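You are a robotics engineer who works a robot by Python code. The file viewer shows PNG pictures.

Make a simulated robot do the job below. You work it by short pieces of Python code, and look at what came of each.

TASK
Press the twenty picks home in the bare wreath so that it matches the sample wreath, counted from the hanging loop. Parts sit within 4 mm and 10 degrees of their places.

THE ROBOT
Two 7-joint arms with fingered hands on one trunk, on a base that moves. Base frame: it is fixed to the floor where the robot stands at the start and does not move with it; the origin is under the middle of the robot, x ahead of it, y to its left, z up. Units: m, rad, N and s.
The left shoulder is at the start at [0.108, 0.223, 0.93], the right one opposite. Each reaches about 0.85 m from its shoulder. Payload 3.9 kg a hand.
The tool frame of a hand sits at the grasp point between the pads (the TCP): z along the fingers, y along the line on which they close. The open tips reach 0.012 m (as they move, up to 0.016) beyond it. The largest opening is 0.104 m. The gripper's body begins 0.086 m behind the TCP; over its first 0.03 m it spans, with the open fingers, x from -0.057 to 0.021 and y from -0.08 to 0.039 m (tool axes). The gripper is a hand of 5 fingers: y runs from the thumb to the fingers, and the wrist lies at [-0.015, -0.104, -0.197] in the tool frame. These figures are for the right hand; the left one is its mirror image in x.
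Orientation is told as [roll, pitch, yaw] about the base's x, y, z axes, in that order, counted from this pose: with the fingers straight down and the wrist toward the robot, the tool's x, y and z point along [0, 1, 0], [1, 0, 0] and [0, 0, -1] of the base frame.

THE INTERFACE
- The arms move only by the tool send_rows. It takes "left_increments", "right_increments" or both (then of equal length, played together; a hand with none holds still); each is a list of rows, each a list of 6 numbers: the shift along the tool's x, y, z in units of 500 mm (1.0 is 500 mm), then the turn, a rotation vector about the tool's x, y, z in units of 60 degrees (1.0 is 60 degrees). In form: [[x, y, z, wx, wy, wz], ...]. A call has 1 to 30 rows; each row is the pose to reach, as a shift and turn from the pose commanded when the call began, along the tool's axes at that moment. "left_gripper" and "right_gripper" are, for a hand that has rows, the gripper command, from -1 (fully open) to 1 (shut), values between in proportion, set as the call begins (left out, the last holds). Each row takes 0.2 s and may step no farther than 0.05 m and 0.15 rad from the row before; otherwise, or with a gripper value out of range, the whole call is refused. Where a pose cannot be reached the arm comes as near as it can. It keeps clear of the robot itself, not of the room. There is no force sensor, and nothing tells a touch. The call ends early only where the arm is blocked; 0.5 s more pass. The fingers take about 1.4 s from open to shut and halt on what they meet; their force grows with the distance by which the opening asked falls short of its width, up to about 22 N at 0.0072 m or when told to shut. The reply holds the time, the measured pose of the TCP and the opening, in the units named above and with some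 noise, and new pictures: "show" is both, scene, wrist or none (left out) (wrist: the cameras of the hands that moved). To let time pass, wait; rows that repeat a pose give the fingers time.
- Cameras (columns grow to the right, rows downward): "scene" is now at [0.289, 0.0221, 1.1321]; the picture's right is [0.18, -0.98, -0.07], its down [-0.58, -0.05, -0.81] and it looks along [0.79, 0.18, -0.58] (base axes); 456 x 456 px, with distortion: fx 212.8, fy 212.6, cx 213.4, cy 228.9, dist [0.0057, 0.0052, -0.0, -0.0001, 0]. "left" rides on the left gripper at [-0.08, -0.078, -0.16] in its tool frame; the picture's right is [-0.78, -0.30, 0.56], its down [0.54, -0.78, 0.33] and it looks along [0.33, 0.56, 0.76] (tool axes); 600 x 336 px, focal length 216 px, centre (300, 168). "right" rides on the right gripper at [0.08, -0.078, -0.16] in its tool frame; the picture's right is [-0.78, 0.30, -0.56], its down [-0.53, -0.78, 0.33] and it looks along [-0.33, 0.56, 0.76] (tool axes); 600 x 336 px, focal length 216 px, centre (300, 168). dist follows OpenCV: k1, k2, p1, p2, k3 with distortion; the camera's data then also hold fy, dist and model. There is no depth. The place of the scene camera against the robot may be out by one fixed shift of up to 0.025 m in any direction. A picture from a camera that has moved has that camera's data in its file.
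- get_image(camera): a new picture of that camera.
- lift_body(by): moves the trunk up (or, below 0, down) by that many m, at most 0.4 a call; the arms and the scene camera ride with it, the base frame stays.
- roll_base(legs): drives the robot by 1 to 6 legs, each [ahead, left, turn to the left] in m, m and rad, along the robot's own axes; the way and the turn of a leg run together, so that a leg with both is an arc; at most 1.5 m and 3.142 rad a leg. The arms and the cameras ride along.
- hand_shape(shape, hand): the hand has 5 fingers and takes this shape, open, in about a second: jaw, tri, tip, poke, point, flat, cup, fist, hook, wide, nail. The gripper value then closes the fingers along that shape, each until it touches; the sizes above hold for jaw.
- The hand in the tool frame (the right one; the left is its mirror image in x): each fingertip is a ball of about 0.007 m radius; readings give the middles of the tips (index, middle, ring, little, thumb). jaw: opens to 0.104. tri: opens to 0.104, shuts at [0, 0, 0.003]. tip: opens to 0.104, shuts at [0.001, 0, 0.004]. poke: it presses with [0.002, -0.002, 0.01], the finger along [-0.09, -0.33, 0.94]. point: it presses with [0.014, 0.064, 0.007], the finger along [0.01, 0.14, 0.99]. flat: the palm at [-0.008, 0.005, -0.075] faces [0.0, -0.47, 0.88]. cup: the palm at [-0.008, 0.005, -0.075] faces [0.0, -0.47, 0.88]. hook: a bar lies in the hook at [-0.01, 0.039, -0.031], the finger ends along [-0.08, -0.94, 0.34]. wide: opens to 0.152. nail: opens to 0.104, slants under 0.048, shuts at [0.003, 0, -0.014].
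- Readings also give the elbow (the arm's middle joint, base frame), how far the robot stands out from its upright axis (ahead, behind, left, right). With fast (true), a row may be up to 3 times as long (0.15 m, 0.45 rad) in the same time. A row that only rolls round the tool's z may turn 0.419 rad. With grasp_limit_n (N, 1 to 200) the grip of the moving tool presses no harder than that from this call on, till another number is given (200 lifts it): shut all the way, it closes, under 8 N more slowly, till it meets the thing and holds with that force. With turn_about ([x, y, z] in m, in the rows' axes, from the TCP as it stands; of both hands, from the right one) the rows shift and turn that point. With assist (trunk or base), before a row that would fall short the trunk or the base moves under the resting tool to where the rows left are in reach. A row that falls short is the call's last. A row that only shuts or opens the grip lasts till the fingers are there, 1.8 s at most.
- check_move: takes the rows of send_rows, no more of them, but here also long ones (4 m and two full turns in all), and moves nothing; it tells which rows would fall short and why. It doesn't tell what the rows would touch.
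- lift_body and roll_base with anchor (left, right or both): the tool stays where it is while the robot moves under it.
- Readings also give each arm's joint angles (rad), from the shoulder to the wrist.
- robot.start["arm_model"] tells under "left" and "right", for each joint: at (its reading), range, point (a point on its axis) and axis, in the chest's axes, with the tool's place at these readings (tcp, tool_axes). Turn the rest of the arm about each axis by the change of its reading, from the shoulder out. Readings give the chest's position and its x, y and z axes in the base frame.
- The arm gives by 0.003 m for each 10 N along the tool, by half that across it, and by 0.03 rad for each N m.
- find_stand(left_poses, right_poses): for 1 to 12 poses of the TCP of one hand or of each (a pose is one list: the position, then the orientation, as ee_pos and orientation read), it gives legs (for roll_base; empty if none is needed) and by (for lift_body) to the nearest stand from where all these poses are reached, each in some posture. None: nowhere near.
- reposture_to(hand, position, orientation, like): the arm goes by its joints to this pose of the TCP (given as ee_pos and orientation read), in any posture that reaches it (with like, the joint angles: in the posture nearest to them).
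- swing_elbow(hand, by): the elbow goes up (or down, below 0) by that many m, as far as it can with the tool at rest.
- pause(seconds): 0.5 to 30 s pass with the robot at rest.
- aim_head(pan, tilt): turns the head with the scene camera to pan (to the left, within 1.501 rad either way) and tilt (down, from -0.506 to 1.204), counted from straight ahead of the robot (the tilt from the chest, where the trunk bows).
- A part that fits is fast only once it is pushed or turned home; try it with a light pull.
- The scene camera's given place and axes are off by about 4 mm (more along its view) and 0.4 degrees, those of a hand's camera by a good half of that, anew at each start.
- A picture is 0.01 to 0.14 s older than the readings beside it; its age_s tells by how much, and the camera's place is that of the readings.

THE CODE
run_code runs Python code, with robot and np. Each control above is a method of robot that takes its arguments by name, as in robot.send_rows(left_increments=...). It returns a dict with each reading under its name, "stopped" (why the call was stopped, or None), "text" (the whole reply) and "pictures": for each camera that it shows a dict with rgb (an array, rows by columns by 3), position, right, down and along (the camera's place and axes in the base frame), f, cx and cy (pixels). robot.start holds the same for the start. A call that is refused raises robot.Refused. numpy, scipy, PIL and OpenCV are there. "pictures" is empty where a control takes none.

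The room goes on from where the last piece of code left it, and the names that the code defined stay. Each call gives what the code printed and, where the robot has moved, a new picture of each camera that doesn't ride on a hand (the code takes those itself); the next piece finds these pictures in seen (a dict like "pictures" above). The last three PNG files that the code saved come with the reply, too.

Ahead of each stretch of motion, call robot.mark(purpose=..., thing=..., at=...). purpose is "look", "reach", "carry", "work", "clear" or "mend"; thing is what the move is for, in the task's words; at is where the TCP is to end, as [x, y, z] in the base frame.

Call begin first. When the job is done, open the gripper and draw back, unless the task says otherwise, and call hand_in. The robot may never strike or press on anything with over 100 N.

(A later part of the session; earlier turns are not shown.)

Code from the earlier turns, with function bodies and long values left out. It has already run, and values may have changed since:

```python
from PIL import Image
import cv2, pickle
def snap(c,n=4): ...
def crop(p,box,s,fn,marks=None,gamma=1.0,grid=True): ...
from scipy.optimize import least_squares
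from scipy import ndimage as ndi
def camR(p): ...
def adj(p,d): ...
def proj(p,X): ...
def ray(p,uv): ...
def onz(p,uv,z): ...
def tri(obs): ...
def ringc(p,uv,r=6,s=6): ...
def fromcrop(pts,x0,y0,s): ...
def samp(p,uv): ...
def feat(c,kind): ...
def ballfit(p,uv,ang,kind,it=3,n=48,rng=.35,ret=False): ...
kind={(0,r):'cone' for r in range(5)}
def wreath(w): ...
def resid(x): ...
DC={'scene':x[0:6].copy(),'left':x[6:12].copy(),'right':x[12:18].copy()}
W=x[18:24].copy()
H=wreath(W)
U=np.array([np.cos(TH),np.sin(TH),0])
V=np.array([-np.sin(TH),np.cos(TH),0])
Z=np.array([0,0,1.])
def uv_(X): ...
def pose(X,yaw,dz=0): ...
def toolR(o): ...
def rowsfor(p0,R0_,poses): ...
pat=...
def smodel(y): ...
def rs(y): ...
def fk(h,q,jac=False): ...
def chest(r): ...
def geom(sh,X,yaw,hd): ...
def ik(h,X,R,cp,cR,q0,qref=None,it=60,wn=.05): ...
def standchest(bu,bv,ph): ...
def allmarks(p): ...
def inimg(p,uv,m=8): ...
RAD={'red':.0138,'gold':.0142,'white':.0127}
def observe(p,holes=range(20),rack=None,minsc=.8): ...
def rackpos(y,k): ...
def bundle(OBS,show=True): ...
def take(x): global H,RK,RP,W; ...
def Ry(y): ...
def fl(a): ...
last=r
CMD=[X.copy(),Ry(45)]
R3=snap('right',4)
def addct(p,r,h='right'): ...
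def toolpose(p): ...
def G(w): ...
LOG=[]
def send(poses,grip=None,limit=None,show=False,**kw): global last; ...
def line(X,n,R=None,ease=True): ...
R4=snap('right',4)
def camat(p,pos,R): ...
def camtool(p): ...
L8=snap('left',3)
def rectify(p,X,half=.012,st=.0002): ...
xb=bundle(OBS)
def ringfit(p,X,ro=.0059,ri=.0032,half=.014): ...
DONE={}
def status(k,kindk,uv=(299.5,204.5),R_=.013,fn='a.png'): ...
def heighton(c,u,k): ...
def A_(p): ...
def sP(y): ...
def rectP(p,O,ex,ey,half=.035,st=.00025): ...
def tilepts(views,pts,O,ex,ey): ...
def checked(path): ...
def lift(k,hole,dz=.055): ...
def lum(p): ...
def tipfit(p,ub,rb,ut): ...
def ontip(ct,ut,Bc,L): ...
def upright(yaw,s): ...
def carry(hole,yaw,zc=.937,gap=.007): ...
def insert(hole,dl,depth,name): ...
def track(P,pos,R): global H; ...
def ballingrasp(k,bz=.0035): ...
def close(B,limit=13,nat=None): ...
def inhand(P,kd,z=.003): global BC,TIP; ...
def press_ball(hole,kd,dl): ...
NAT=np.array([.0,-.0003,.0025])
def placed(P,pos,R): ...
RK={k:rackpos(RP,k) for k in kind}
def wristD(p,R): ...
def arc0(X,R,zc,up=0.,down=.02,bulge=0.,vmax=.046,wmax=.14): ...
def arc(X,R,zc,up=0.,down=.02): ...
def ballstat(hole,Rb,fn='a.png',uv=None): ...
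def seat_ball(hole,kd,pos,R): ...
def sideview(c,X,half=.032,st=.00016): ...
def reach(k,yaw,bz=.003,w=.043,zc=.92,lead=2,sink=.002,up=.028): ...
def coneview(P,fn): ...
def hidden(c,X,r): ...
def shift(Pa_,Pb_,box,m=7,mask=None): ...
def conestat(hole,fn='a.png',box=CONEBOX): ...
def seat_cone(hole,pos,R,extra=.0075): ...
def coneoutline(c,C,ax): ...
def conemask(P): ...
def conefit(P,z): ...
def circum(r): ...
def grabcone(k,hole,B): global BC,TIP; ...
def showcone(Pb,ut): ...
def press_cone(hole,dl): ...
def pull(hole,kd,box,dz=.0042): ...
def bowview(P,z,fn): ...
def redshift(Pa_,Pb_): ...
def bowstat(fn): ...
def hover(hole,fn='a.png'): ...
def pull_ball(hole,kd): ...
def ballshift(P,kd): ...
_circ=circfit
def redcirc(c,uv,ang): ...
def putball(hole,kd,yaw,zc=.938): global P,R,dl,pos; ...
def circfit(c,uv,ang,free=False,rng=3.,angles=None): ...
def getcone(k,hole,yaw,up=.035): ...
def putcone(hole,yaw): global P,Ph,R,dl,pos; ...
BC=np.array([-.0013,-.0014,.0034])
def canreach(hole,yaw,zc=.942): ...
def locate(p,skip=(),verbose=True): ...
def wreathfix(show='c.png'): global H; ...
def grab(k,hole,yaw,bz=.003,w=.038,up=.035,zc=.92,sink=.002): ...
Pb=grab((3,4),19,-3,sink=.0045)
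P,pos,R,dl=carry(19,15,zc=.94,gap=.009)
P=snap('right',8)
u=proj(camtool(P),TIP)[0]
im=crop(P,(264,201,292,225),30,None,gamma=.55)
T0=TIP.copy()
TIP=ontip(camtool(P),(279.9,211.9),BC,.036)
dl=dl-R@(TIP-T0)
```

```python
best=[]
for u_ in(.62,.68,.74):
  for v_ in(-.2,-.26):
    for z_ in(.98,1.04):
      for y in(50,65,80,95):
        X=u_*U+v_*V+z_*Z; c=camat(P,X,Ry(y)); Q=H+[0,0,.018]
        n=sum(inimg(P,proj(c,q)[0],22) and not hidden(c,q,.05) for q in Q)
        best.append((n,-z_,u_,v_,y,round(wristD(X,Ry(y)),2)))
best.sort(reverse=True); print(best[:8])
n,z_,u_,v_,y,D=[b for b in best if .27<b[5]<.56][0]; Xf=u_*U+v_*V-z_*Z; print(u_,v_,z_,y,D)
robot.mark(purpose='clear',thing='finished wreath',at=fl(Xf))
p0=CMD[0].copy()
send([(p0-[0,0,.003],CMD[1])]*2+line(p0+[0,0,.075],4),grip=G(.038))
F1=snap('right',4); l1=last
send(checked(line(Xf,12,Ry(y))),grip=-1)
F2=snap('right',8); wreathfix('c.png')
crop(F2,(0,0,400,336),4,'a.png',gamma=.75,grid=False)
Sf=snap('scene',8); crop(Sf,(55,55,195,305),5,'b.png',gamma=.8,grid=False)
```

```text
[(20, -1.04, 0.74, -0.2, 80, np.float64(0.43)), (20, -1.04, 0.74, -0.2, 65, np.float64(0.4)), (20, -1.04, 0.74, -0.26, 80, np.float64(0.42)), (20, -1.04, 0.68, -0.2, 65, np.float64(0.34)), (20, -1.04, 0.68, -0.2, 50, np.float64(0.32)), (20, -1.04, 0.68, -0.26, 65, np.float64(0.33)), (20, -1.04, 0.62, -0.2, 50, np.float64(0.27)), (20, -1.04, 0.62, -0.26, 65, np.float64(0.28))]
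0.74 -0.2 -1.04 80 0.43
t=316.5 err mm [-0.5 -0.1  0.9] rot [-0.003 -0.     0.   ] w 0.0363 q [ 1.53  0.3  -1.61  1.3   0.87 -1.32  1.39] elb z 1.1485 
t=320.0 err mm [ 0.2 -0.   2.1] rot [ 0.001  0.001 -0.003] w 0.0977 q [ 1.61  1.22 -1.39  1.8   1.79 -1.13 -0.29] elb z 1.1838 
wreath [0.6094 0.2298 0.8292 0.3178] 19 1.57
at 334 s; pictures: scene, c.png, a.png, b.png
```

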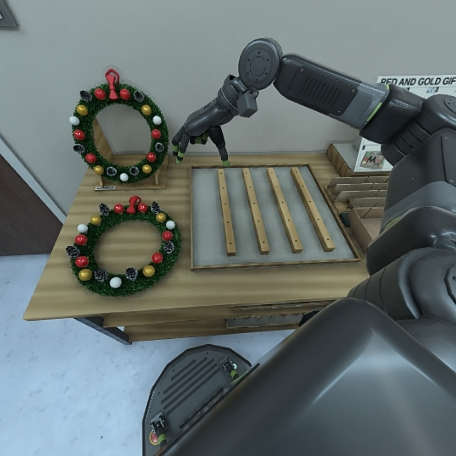

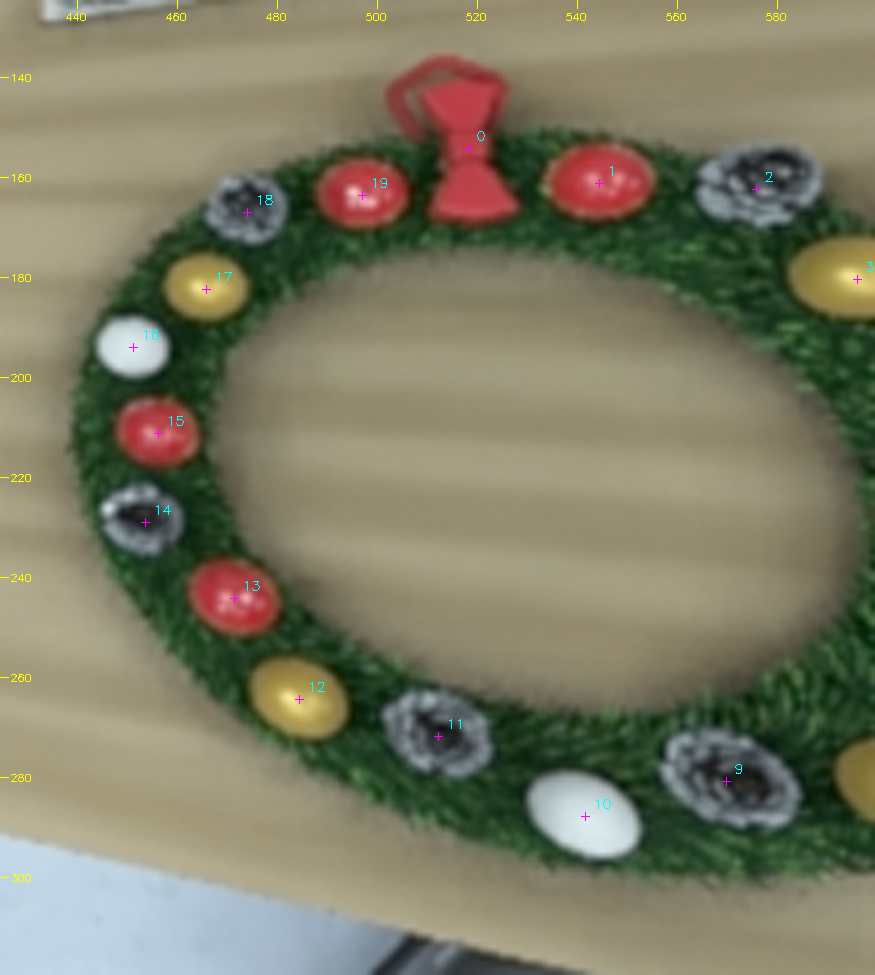

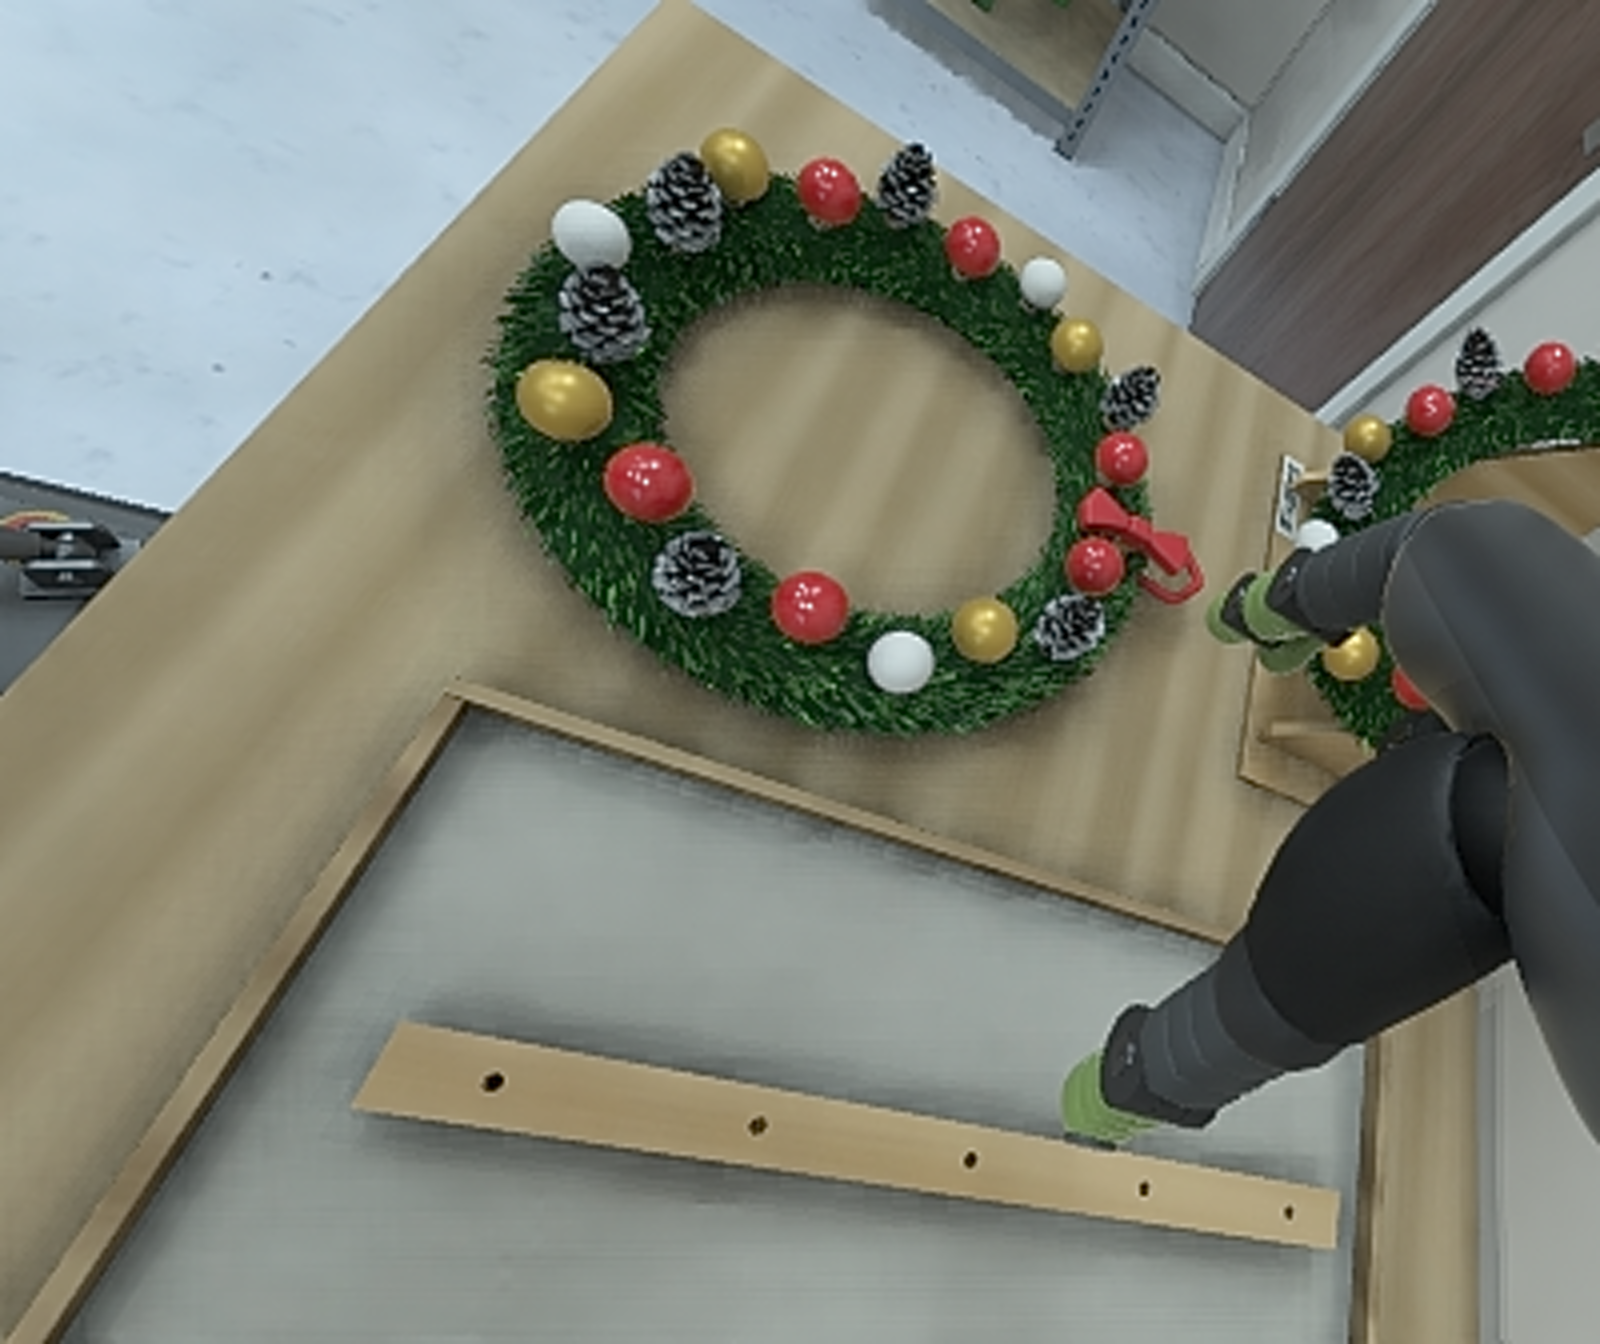

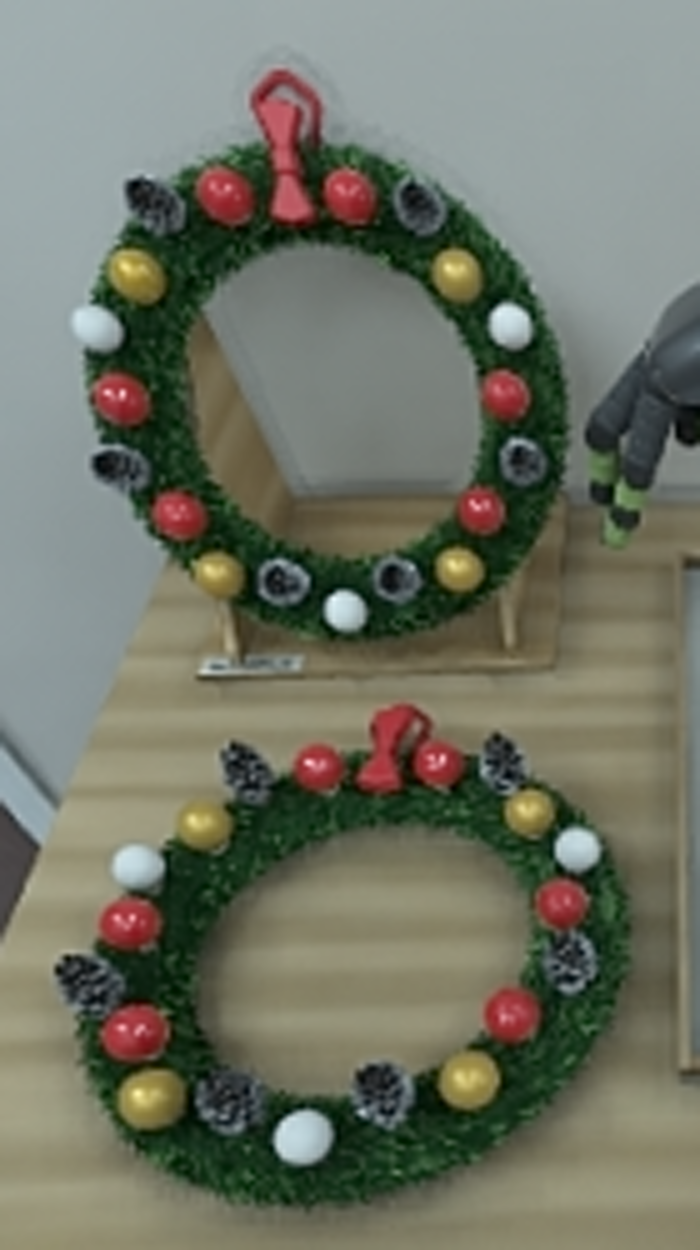

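```python
F3=snap('right',8); Lf=snap('left',8)
print('still?',shift(F2,F3,(130,40,300,180),m=4))
cl=A_(L8)|{'rgb':Lf['rgb']}
balls=[k for k in range(20) if pat[k] in RAD]; assert all(DONE[k]==pat[k] for k in range(20))
def fitcam(c,rng):
    for it in range(2):
        ob={}
        for k in balls:
            Rb=RAD[pat[k]]; X=H[k]+[0,0,Rb+.004]; uv=proj(c,X)[0]
            if (X-c['position'])@c['along']>.05 and inimg(c,uv,12) and not(c['name']=='right' and hidden(c,X,.02)):
                u,a,n=circfit(c,uv,Rb/np.linalg.norm(X-c['position']),rng=rng if it==0 else 1.5)
                if n>55: ob[k]=(X,u)
        f=lambda e:np.r_[np.concatenate([(proj(adj(c,e),X)[0]-u)/.25 for X,u in ob.values()]),e[:3]/.003,e[3:]/.006]
        c=adj(c,least_squares(f,np.zeros(6),loss='soft_l1',x_scale=.001).x)
    return c,ob
c3,o3=fitcam(adj(F3,DC['right']),3); cl,ol=fitcam(cl,2); c1,o1=fitcam(adj(F1,DC['right']),4)
for k in balls:
    ob=[(c,o[k][1]) for c,o in((c3,o3),(cl,ol),(c1,o1)) if k in o]; Rb=RAD[pat[k]]
    print(k,pat[k],'height-seat, side',np.round(np.array(heighton(c3,o3[k][1],k))-[Rb*1000+4,0],1) if k in o3 else None,'| triangulated offset',((tri(ob)-H[k]-[0,0,Rb+.004])*1000).round(1) if len(ob)>1 else None,len(ob))
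cones=[k for k in range(20) if pat[k]=='cone']
row=[sideview(c3,H[k]+[0,0,.018],half=.03,st=.0002) for k in cones]
c0=A_(R3); row2=[sideview(c0,np.r_[RK[(0,j)][:2],.85],half=.03,st=.0002) for j in(0,1,2)]+[sideview(A_(R4),np.r_[RK[(0,2)][:2],.85],half=.03,st=.0002)]
row2+=[sideview(c3,H[k]+[0,0,.018],half=.03,st=.0002) for k in(19,15)]
Image.fromarray(np.vstack([np.hstack(row),np.hstack(row2)])).save('a.png')
e0=np.array([np.cos(W[3]),np.sin(W[3]),0]); e1=np.cross(Z,e0); ims=[]
for c in(c3,cl):
    im=np.ascontiguousarray(rectP(c,H[0]+[0,0,.016],e0,-e1,.06,.0002)); cv2.line(im,(0,300),(600,300),(0,255,255),1); cv2.line(im,(300,0),(300,600),(0,255,255),1); ims.append(im)
Image.fromarray(np.hstack(ims)).save('b.png')
```

```text
still? (array([-0.0038, -0.0052]), 0.9986811876296997)
1 red height-seat, side [-0.9  2. ] | triangulated offset [-2.6 -0.7 -0.2] 2
3 gold height-seat, side [-0.3 -1.2] | triangulated offset None 1
4 white height-seat, side [-0.2  0. ] | triangulated offset None 1
5 red height-seat, side [-5.1 -1.8] | triangulated offset None 1
7 red height-seat, side [-0.6  2.6] | triangulated offset None 1
8 gold height-seat, side [-0.1 -0.1] | triangulated offset None 1
10 white height-seat, side [1.  0.1] | triangulated offset [0.2 0.  1. ] 2
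12 gold height-seat, side [ 0.1 -0.4] | triangulated offset [ 0.6 -0.1  0.6] 2
13 red height-seat, side [-0.9 -0.7] | triangulated offset [-1.2  0.2 -1.7] 2
15 red height-seat, side [-1.1  0.6] | triangulated offset [-1.4  1.  -2.9] 3
16 white height-seat, side [ 0.7 -0. ] | triangulated offset [0.2 0.2 0.7] 3
17 gold height-seat, side [ 0.1 -0. ] | triangulated offset [0.3 0.1 0.3] 3
19 red height-seat, side [1.5 2.2] | triangulated offset [-1.9  0.8  1. ] 2
at 343 s; pictures: a.png, b.png
```

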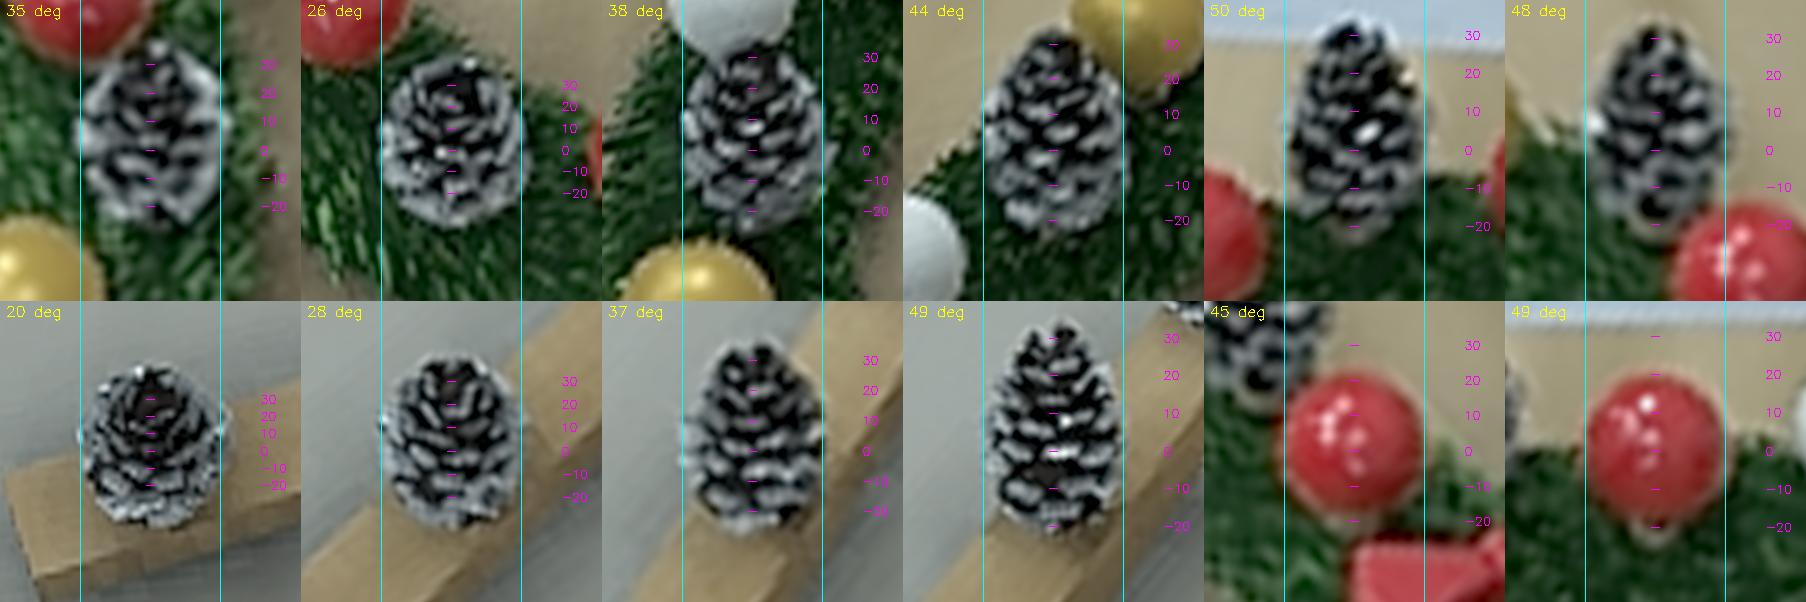

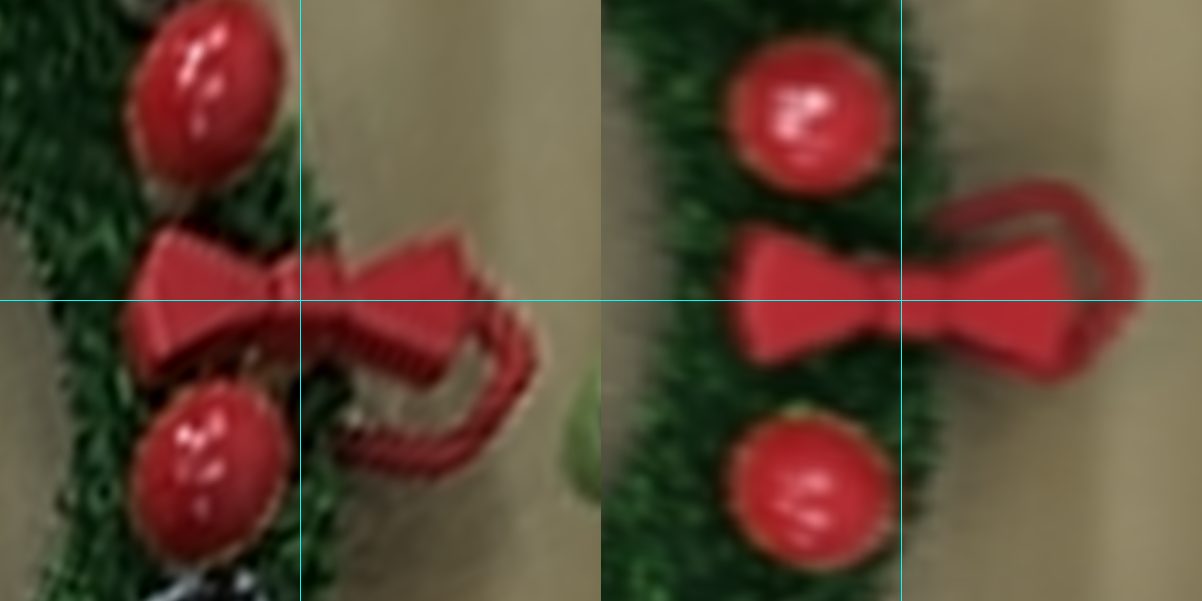

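```python
def redcent(c,uv,ang):
    "centroid of the red blob in a view looking straight at the ball"
    d=ray(c,uv)[0]
    for it in range(3):
        a=np.cross(d,Z);a/=np.linalg.norm(a);b=np.cross(d,a); g=np.linspace(-1.28,1.28,129)*np.tan(ang); GX,GY=np.meshgrid(g,g)
        Uu=proj(c,c['position']+d+GX.ravel()[:,None]*a+GY.ravel()[:,None]*b); v=samp(c,Uu)
        f=((v[:,0]-v[:,1])/(v[:,0]+v[:,1]+20)).reshape(GX.shape); rr=np.hypot(GX,GY)/np.tan(ang)
        th=np.arange(60)*np.pi/30; rs=np.linspace(.7,1.27,58); E=[]
        for t in th:
            pr=ndi.map_coordinates(f,[64+rs*np.sin(t)*50,64+rs*np.cos(t)*50],order=1); hi=pr[:10].mean(); lo=pr[-4:].mean()
            if hi-lo<.2: continue
            j=np.nonzero(pr>(hi+lo)/2)[0].max(); E.append(rs[j]*np.array([np.cos(t),np.sin(t)]))
        E=np.array(E); s=least_squares(lambda x:np.hypot(*(E-x[:2]).T)-x[2],[0,0,1],loss='soft_l1',f_scale=.03)
        d=d+(s.x[0]*a+s.x[1]*b)*np.tan(ang); d/=np.linalg.norm(d)
    return proj(c,c['position']+d)[0],s.x[2],len(E)
Sf=snap('scene',10); cs=adj(Sf,DC['scene']+xb[30+6*10:36+6*10])
def obsall(c):
    ob={}
    for k in balls:
        Rb=RAD[pat[k]]; X=H[k]+[0,0,Rb+.004]; uv=proj(c,X)[0]; an=Rb/np.linalg.norm(X-c['position'])
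        if (X-c['position'])@c['along']>.05 and inimg(c,uv,14) and not(c['name']=='right' and hidden(c,X,.02)):
            ob[k]=(X,redcent(c,uv,an)[0] if pat[k]=='red' else _circ(c,uv,an,free=True,rng=2)[0])
    return ob
res_={}
for nm,c in(('F3',c3),('left',cl),('F1',c1),('scene',cs)):
    ob=obsall(c); use={k:v for k,v in ob.items() if k!=19}
    f=lambda e:np.r_[np.concatenate([(proj(adj(c,e),X)[0]-u)/.2 for X,u in use.values()]),e[:3]/.003,e[3:]/.006]
    c=adj(c,least_squares(f,np.zeros(6),loss='soft_l1',x_scale=.001).x); res_[nm]=(c,ob)
    print(nm,{k:np.round(np.array(heighton(c,u,k))-[RAD[pat[k]]*1000+4,0],1).tolist() for k,(X,u) in ob.items()})
for k in balls:
    ob=[(c,o[k][1]) for c,o in res_.values() if k in o]
    print(k,pat[k],((tri(ob)-H[k]-[0,0,RAD[pat[k]]+.004])*1000).round(1),len(ob))
c=res_['F3'][0]
Image.fromarray(np.hstack([sideview(c,H[k]+[0,0,.0185],half=.025,st=.00014) for k in(19,1,17,15,13)])).save('a.png')
```

```text
F3 {1: [2.6, 1.1], 3: [-0.2, -0.5], 4: [0.0, 0.0], 5: [-2.4, -0.3], 7: [0.4, 1.2], 8: [0.1, -0.1], 10: [0.0, -0.0], 12: [0.5, -0.4], 13: [-0.5, -0.3], 15: [-1.2, 0.3], 16: [0.5, 0.3], 17: [-0.0, 0.4], 19: [0.6, 2.0]}
left {1: [-1.8, -0.6], 10: [0.4, 0.4], 12: [0.7, 0.4], 13: [-10.4, -0.4], 15: [-9.6, -0.1], 16: [1.3, 0.1], 17: [2.0, 0.5], 19: [-1.0, -1.2]}
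F1 {3: [0.0, -0.0], 15: [0.1, -0.0], 16: [0.2, 0.0], 17: [-0.3, -0.1], 19: [0.1, -0.8]}
scene {1: [-1.0, 2.2], 3: [-0.1, 0.1], 4: [0.6, 0.3], 5: [2.5, -1.5], 7: [-2.6, -1.1], 8: [-0.1, -0.1], 10: [0.8, -0.0], 12: [-0.1, 0.3], 13: [2.8, 0.1], 15: [-1.5, -0.9], 16: [1.3, -0.1], 17: [-5.4, -0.9], 19: [-0.6, 0.8]}
1 red [-1.7  0.5  1.2] 3
3 gold [ 0.2 -0.  -0.2] 3
4 white [0.  0.2 0.2] 2
5 red [ 0.9 -1.6  2.1] 2
7 red [-0.8 -1.6  0.9] 2
8 gold [ 0.1 -0.   0. ] 2
10 white [0.2 0.  0.3] 3
12 gold [0.1 0.2 0.1] 3
13 red [-0.   0.2  0.6] 3
15 red [-0.3 -0.4 -1.2] 4
16 white [-0.  -0.   0.9] 4
17 gold [ 0.2  0.1 -2.4] 4
19 red [-1.6 -0.9  1.7] 4
at 349 s; pictures: a.png
```

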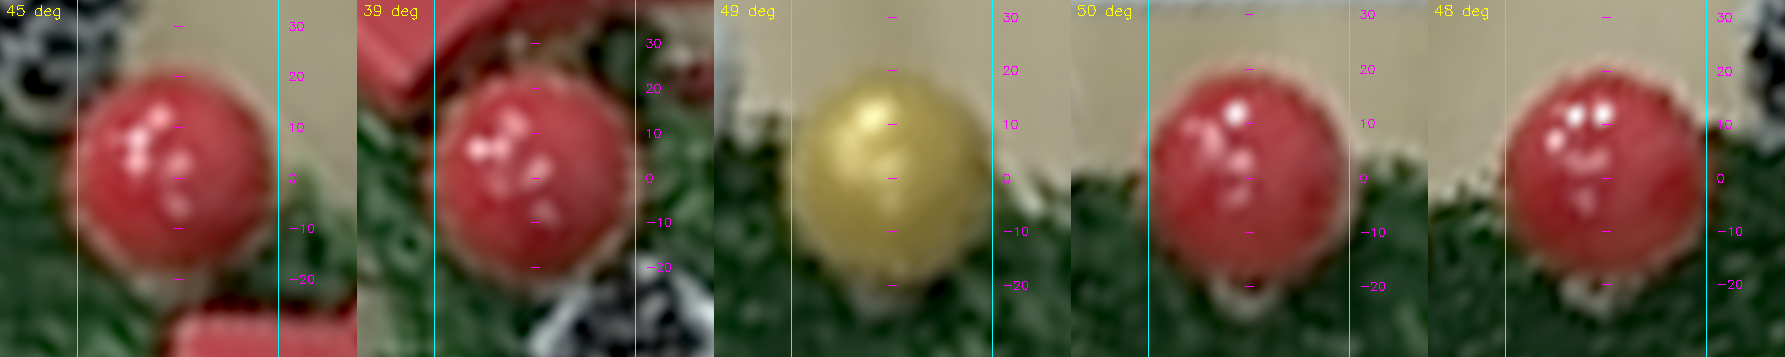

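```python
r = robot.get_image(camera="scene")
from PIL import Image
im = Image.fromarray(r["pictures"]["scene"]["rgb"]).resize((1140,1140), Image.LANCZOS)
im.save("final_scene.png")
print(r["text"][:1500])
```

```text
taken
at 351 s; pictures: final_scene.png
```

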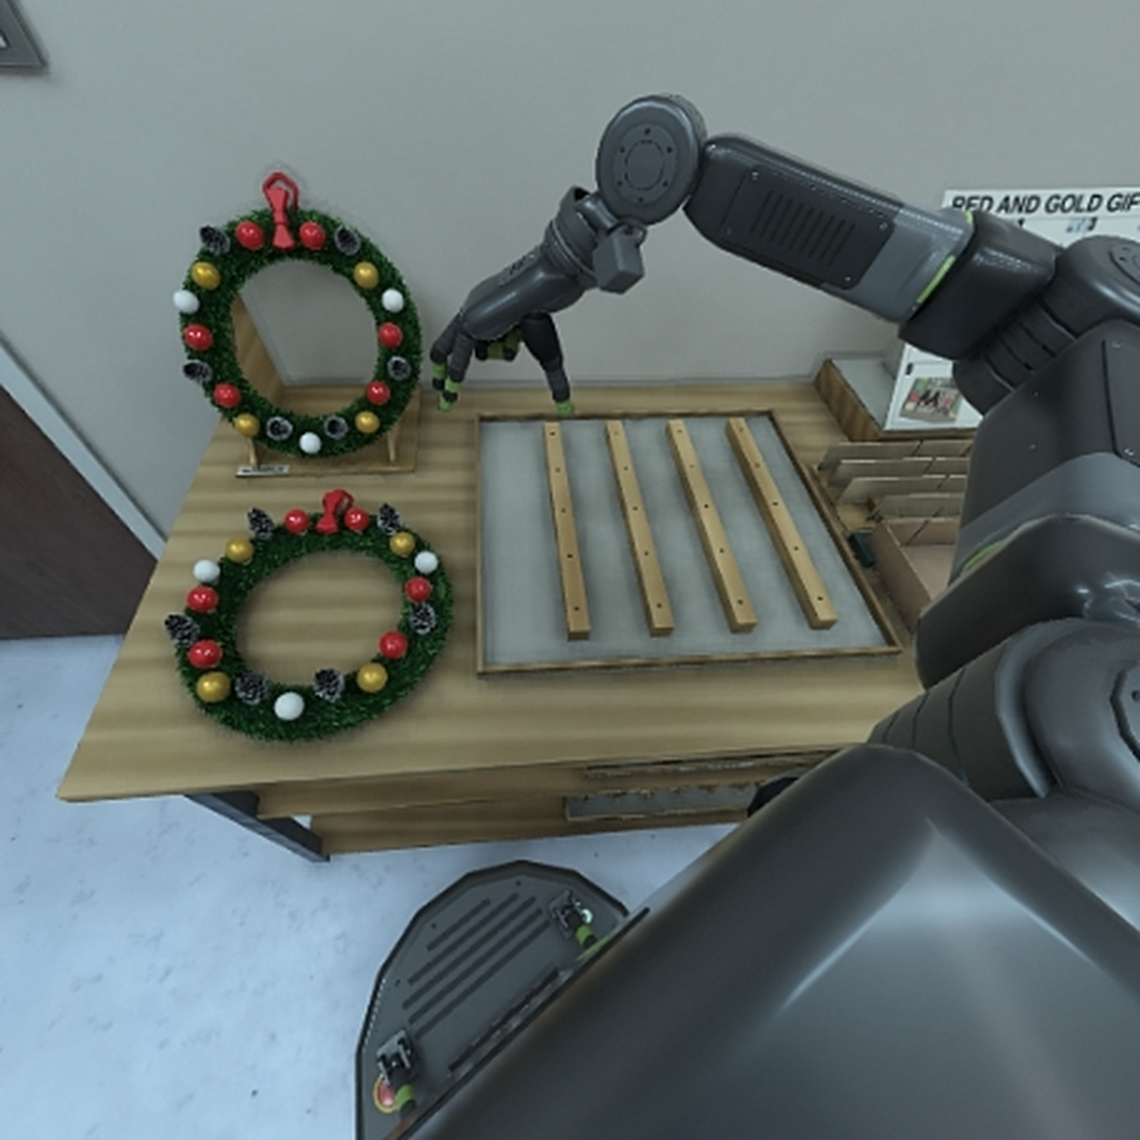

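Request:
hand_in()

```text
Handed in.
```

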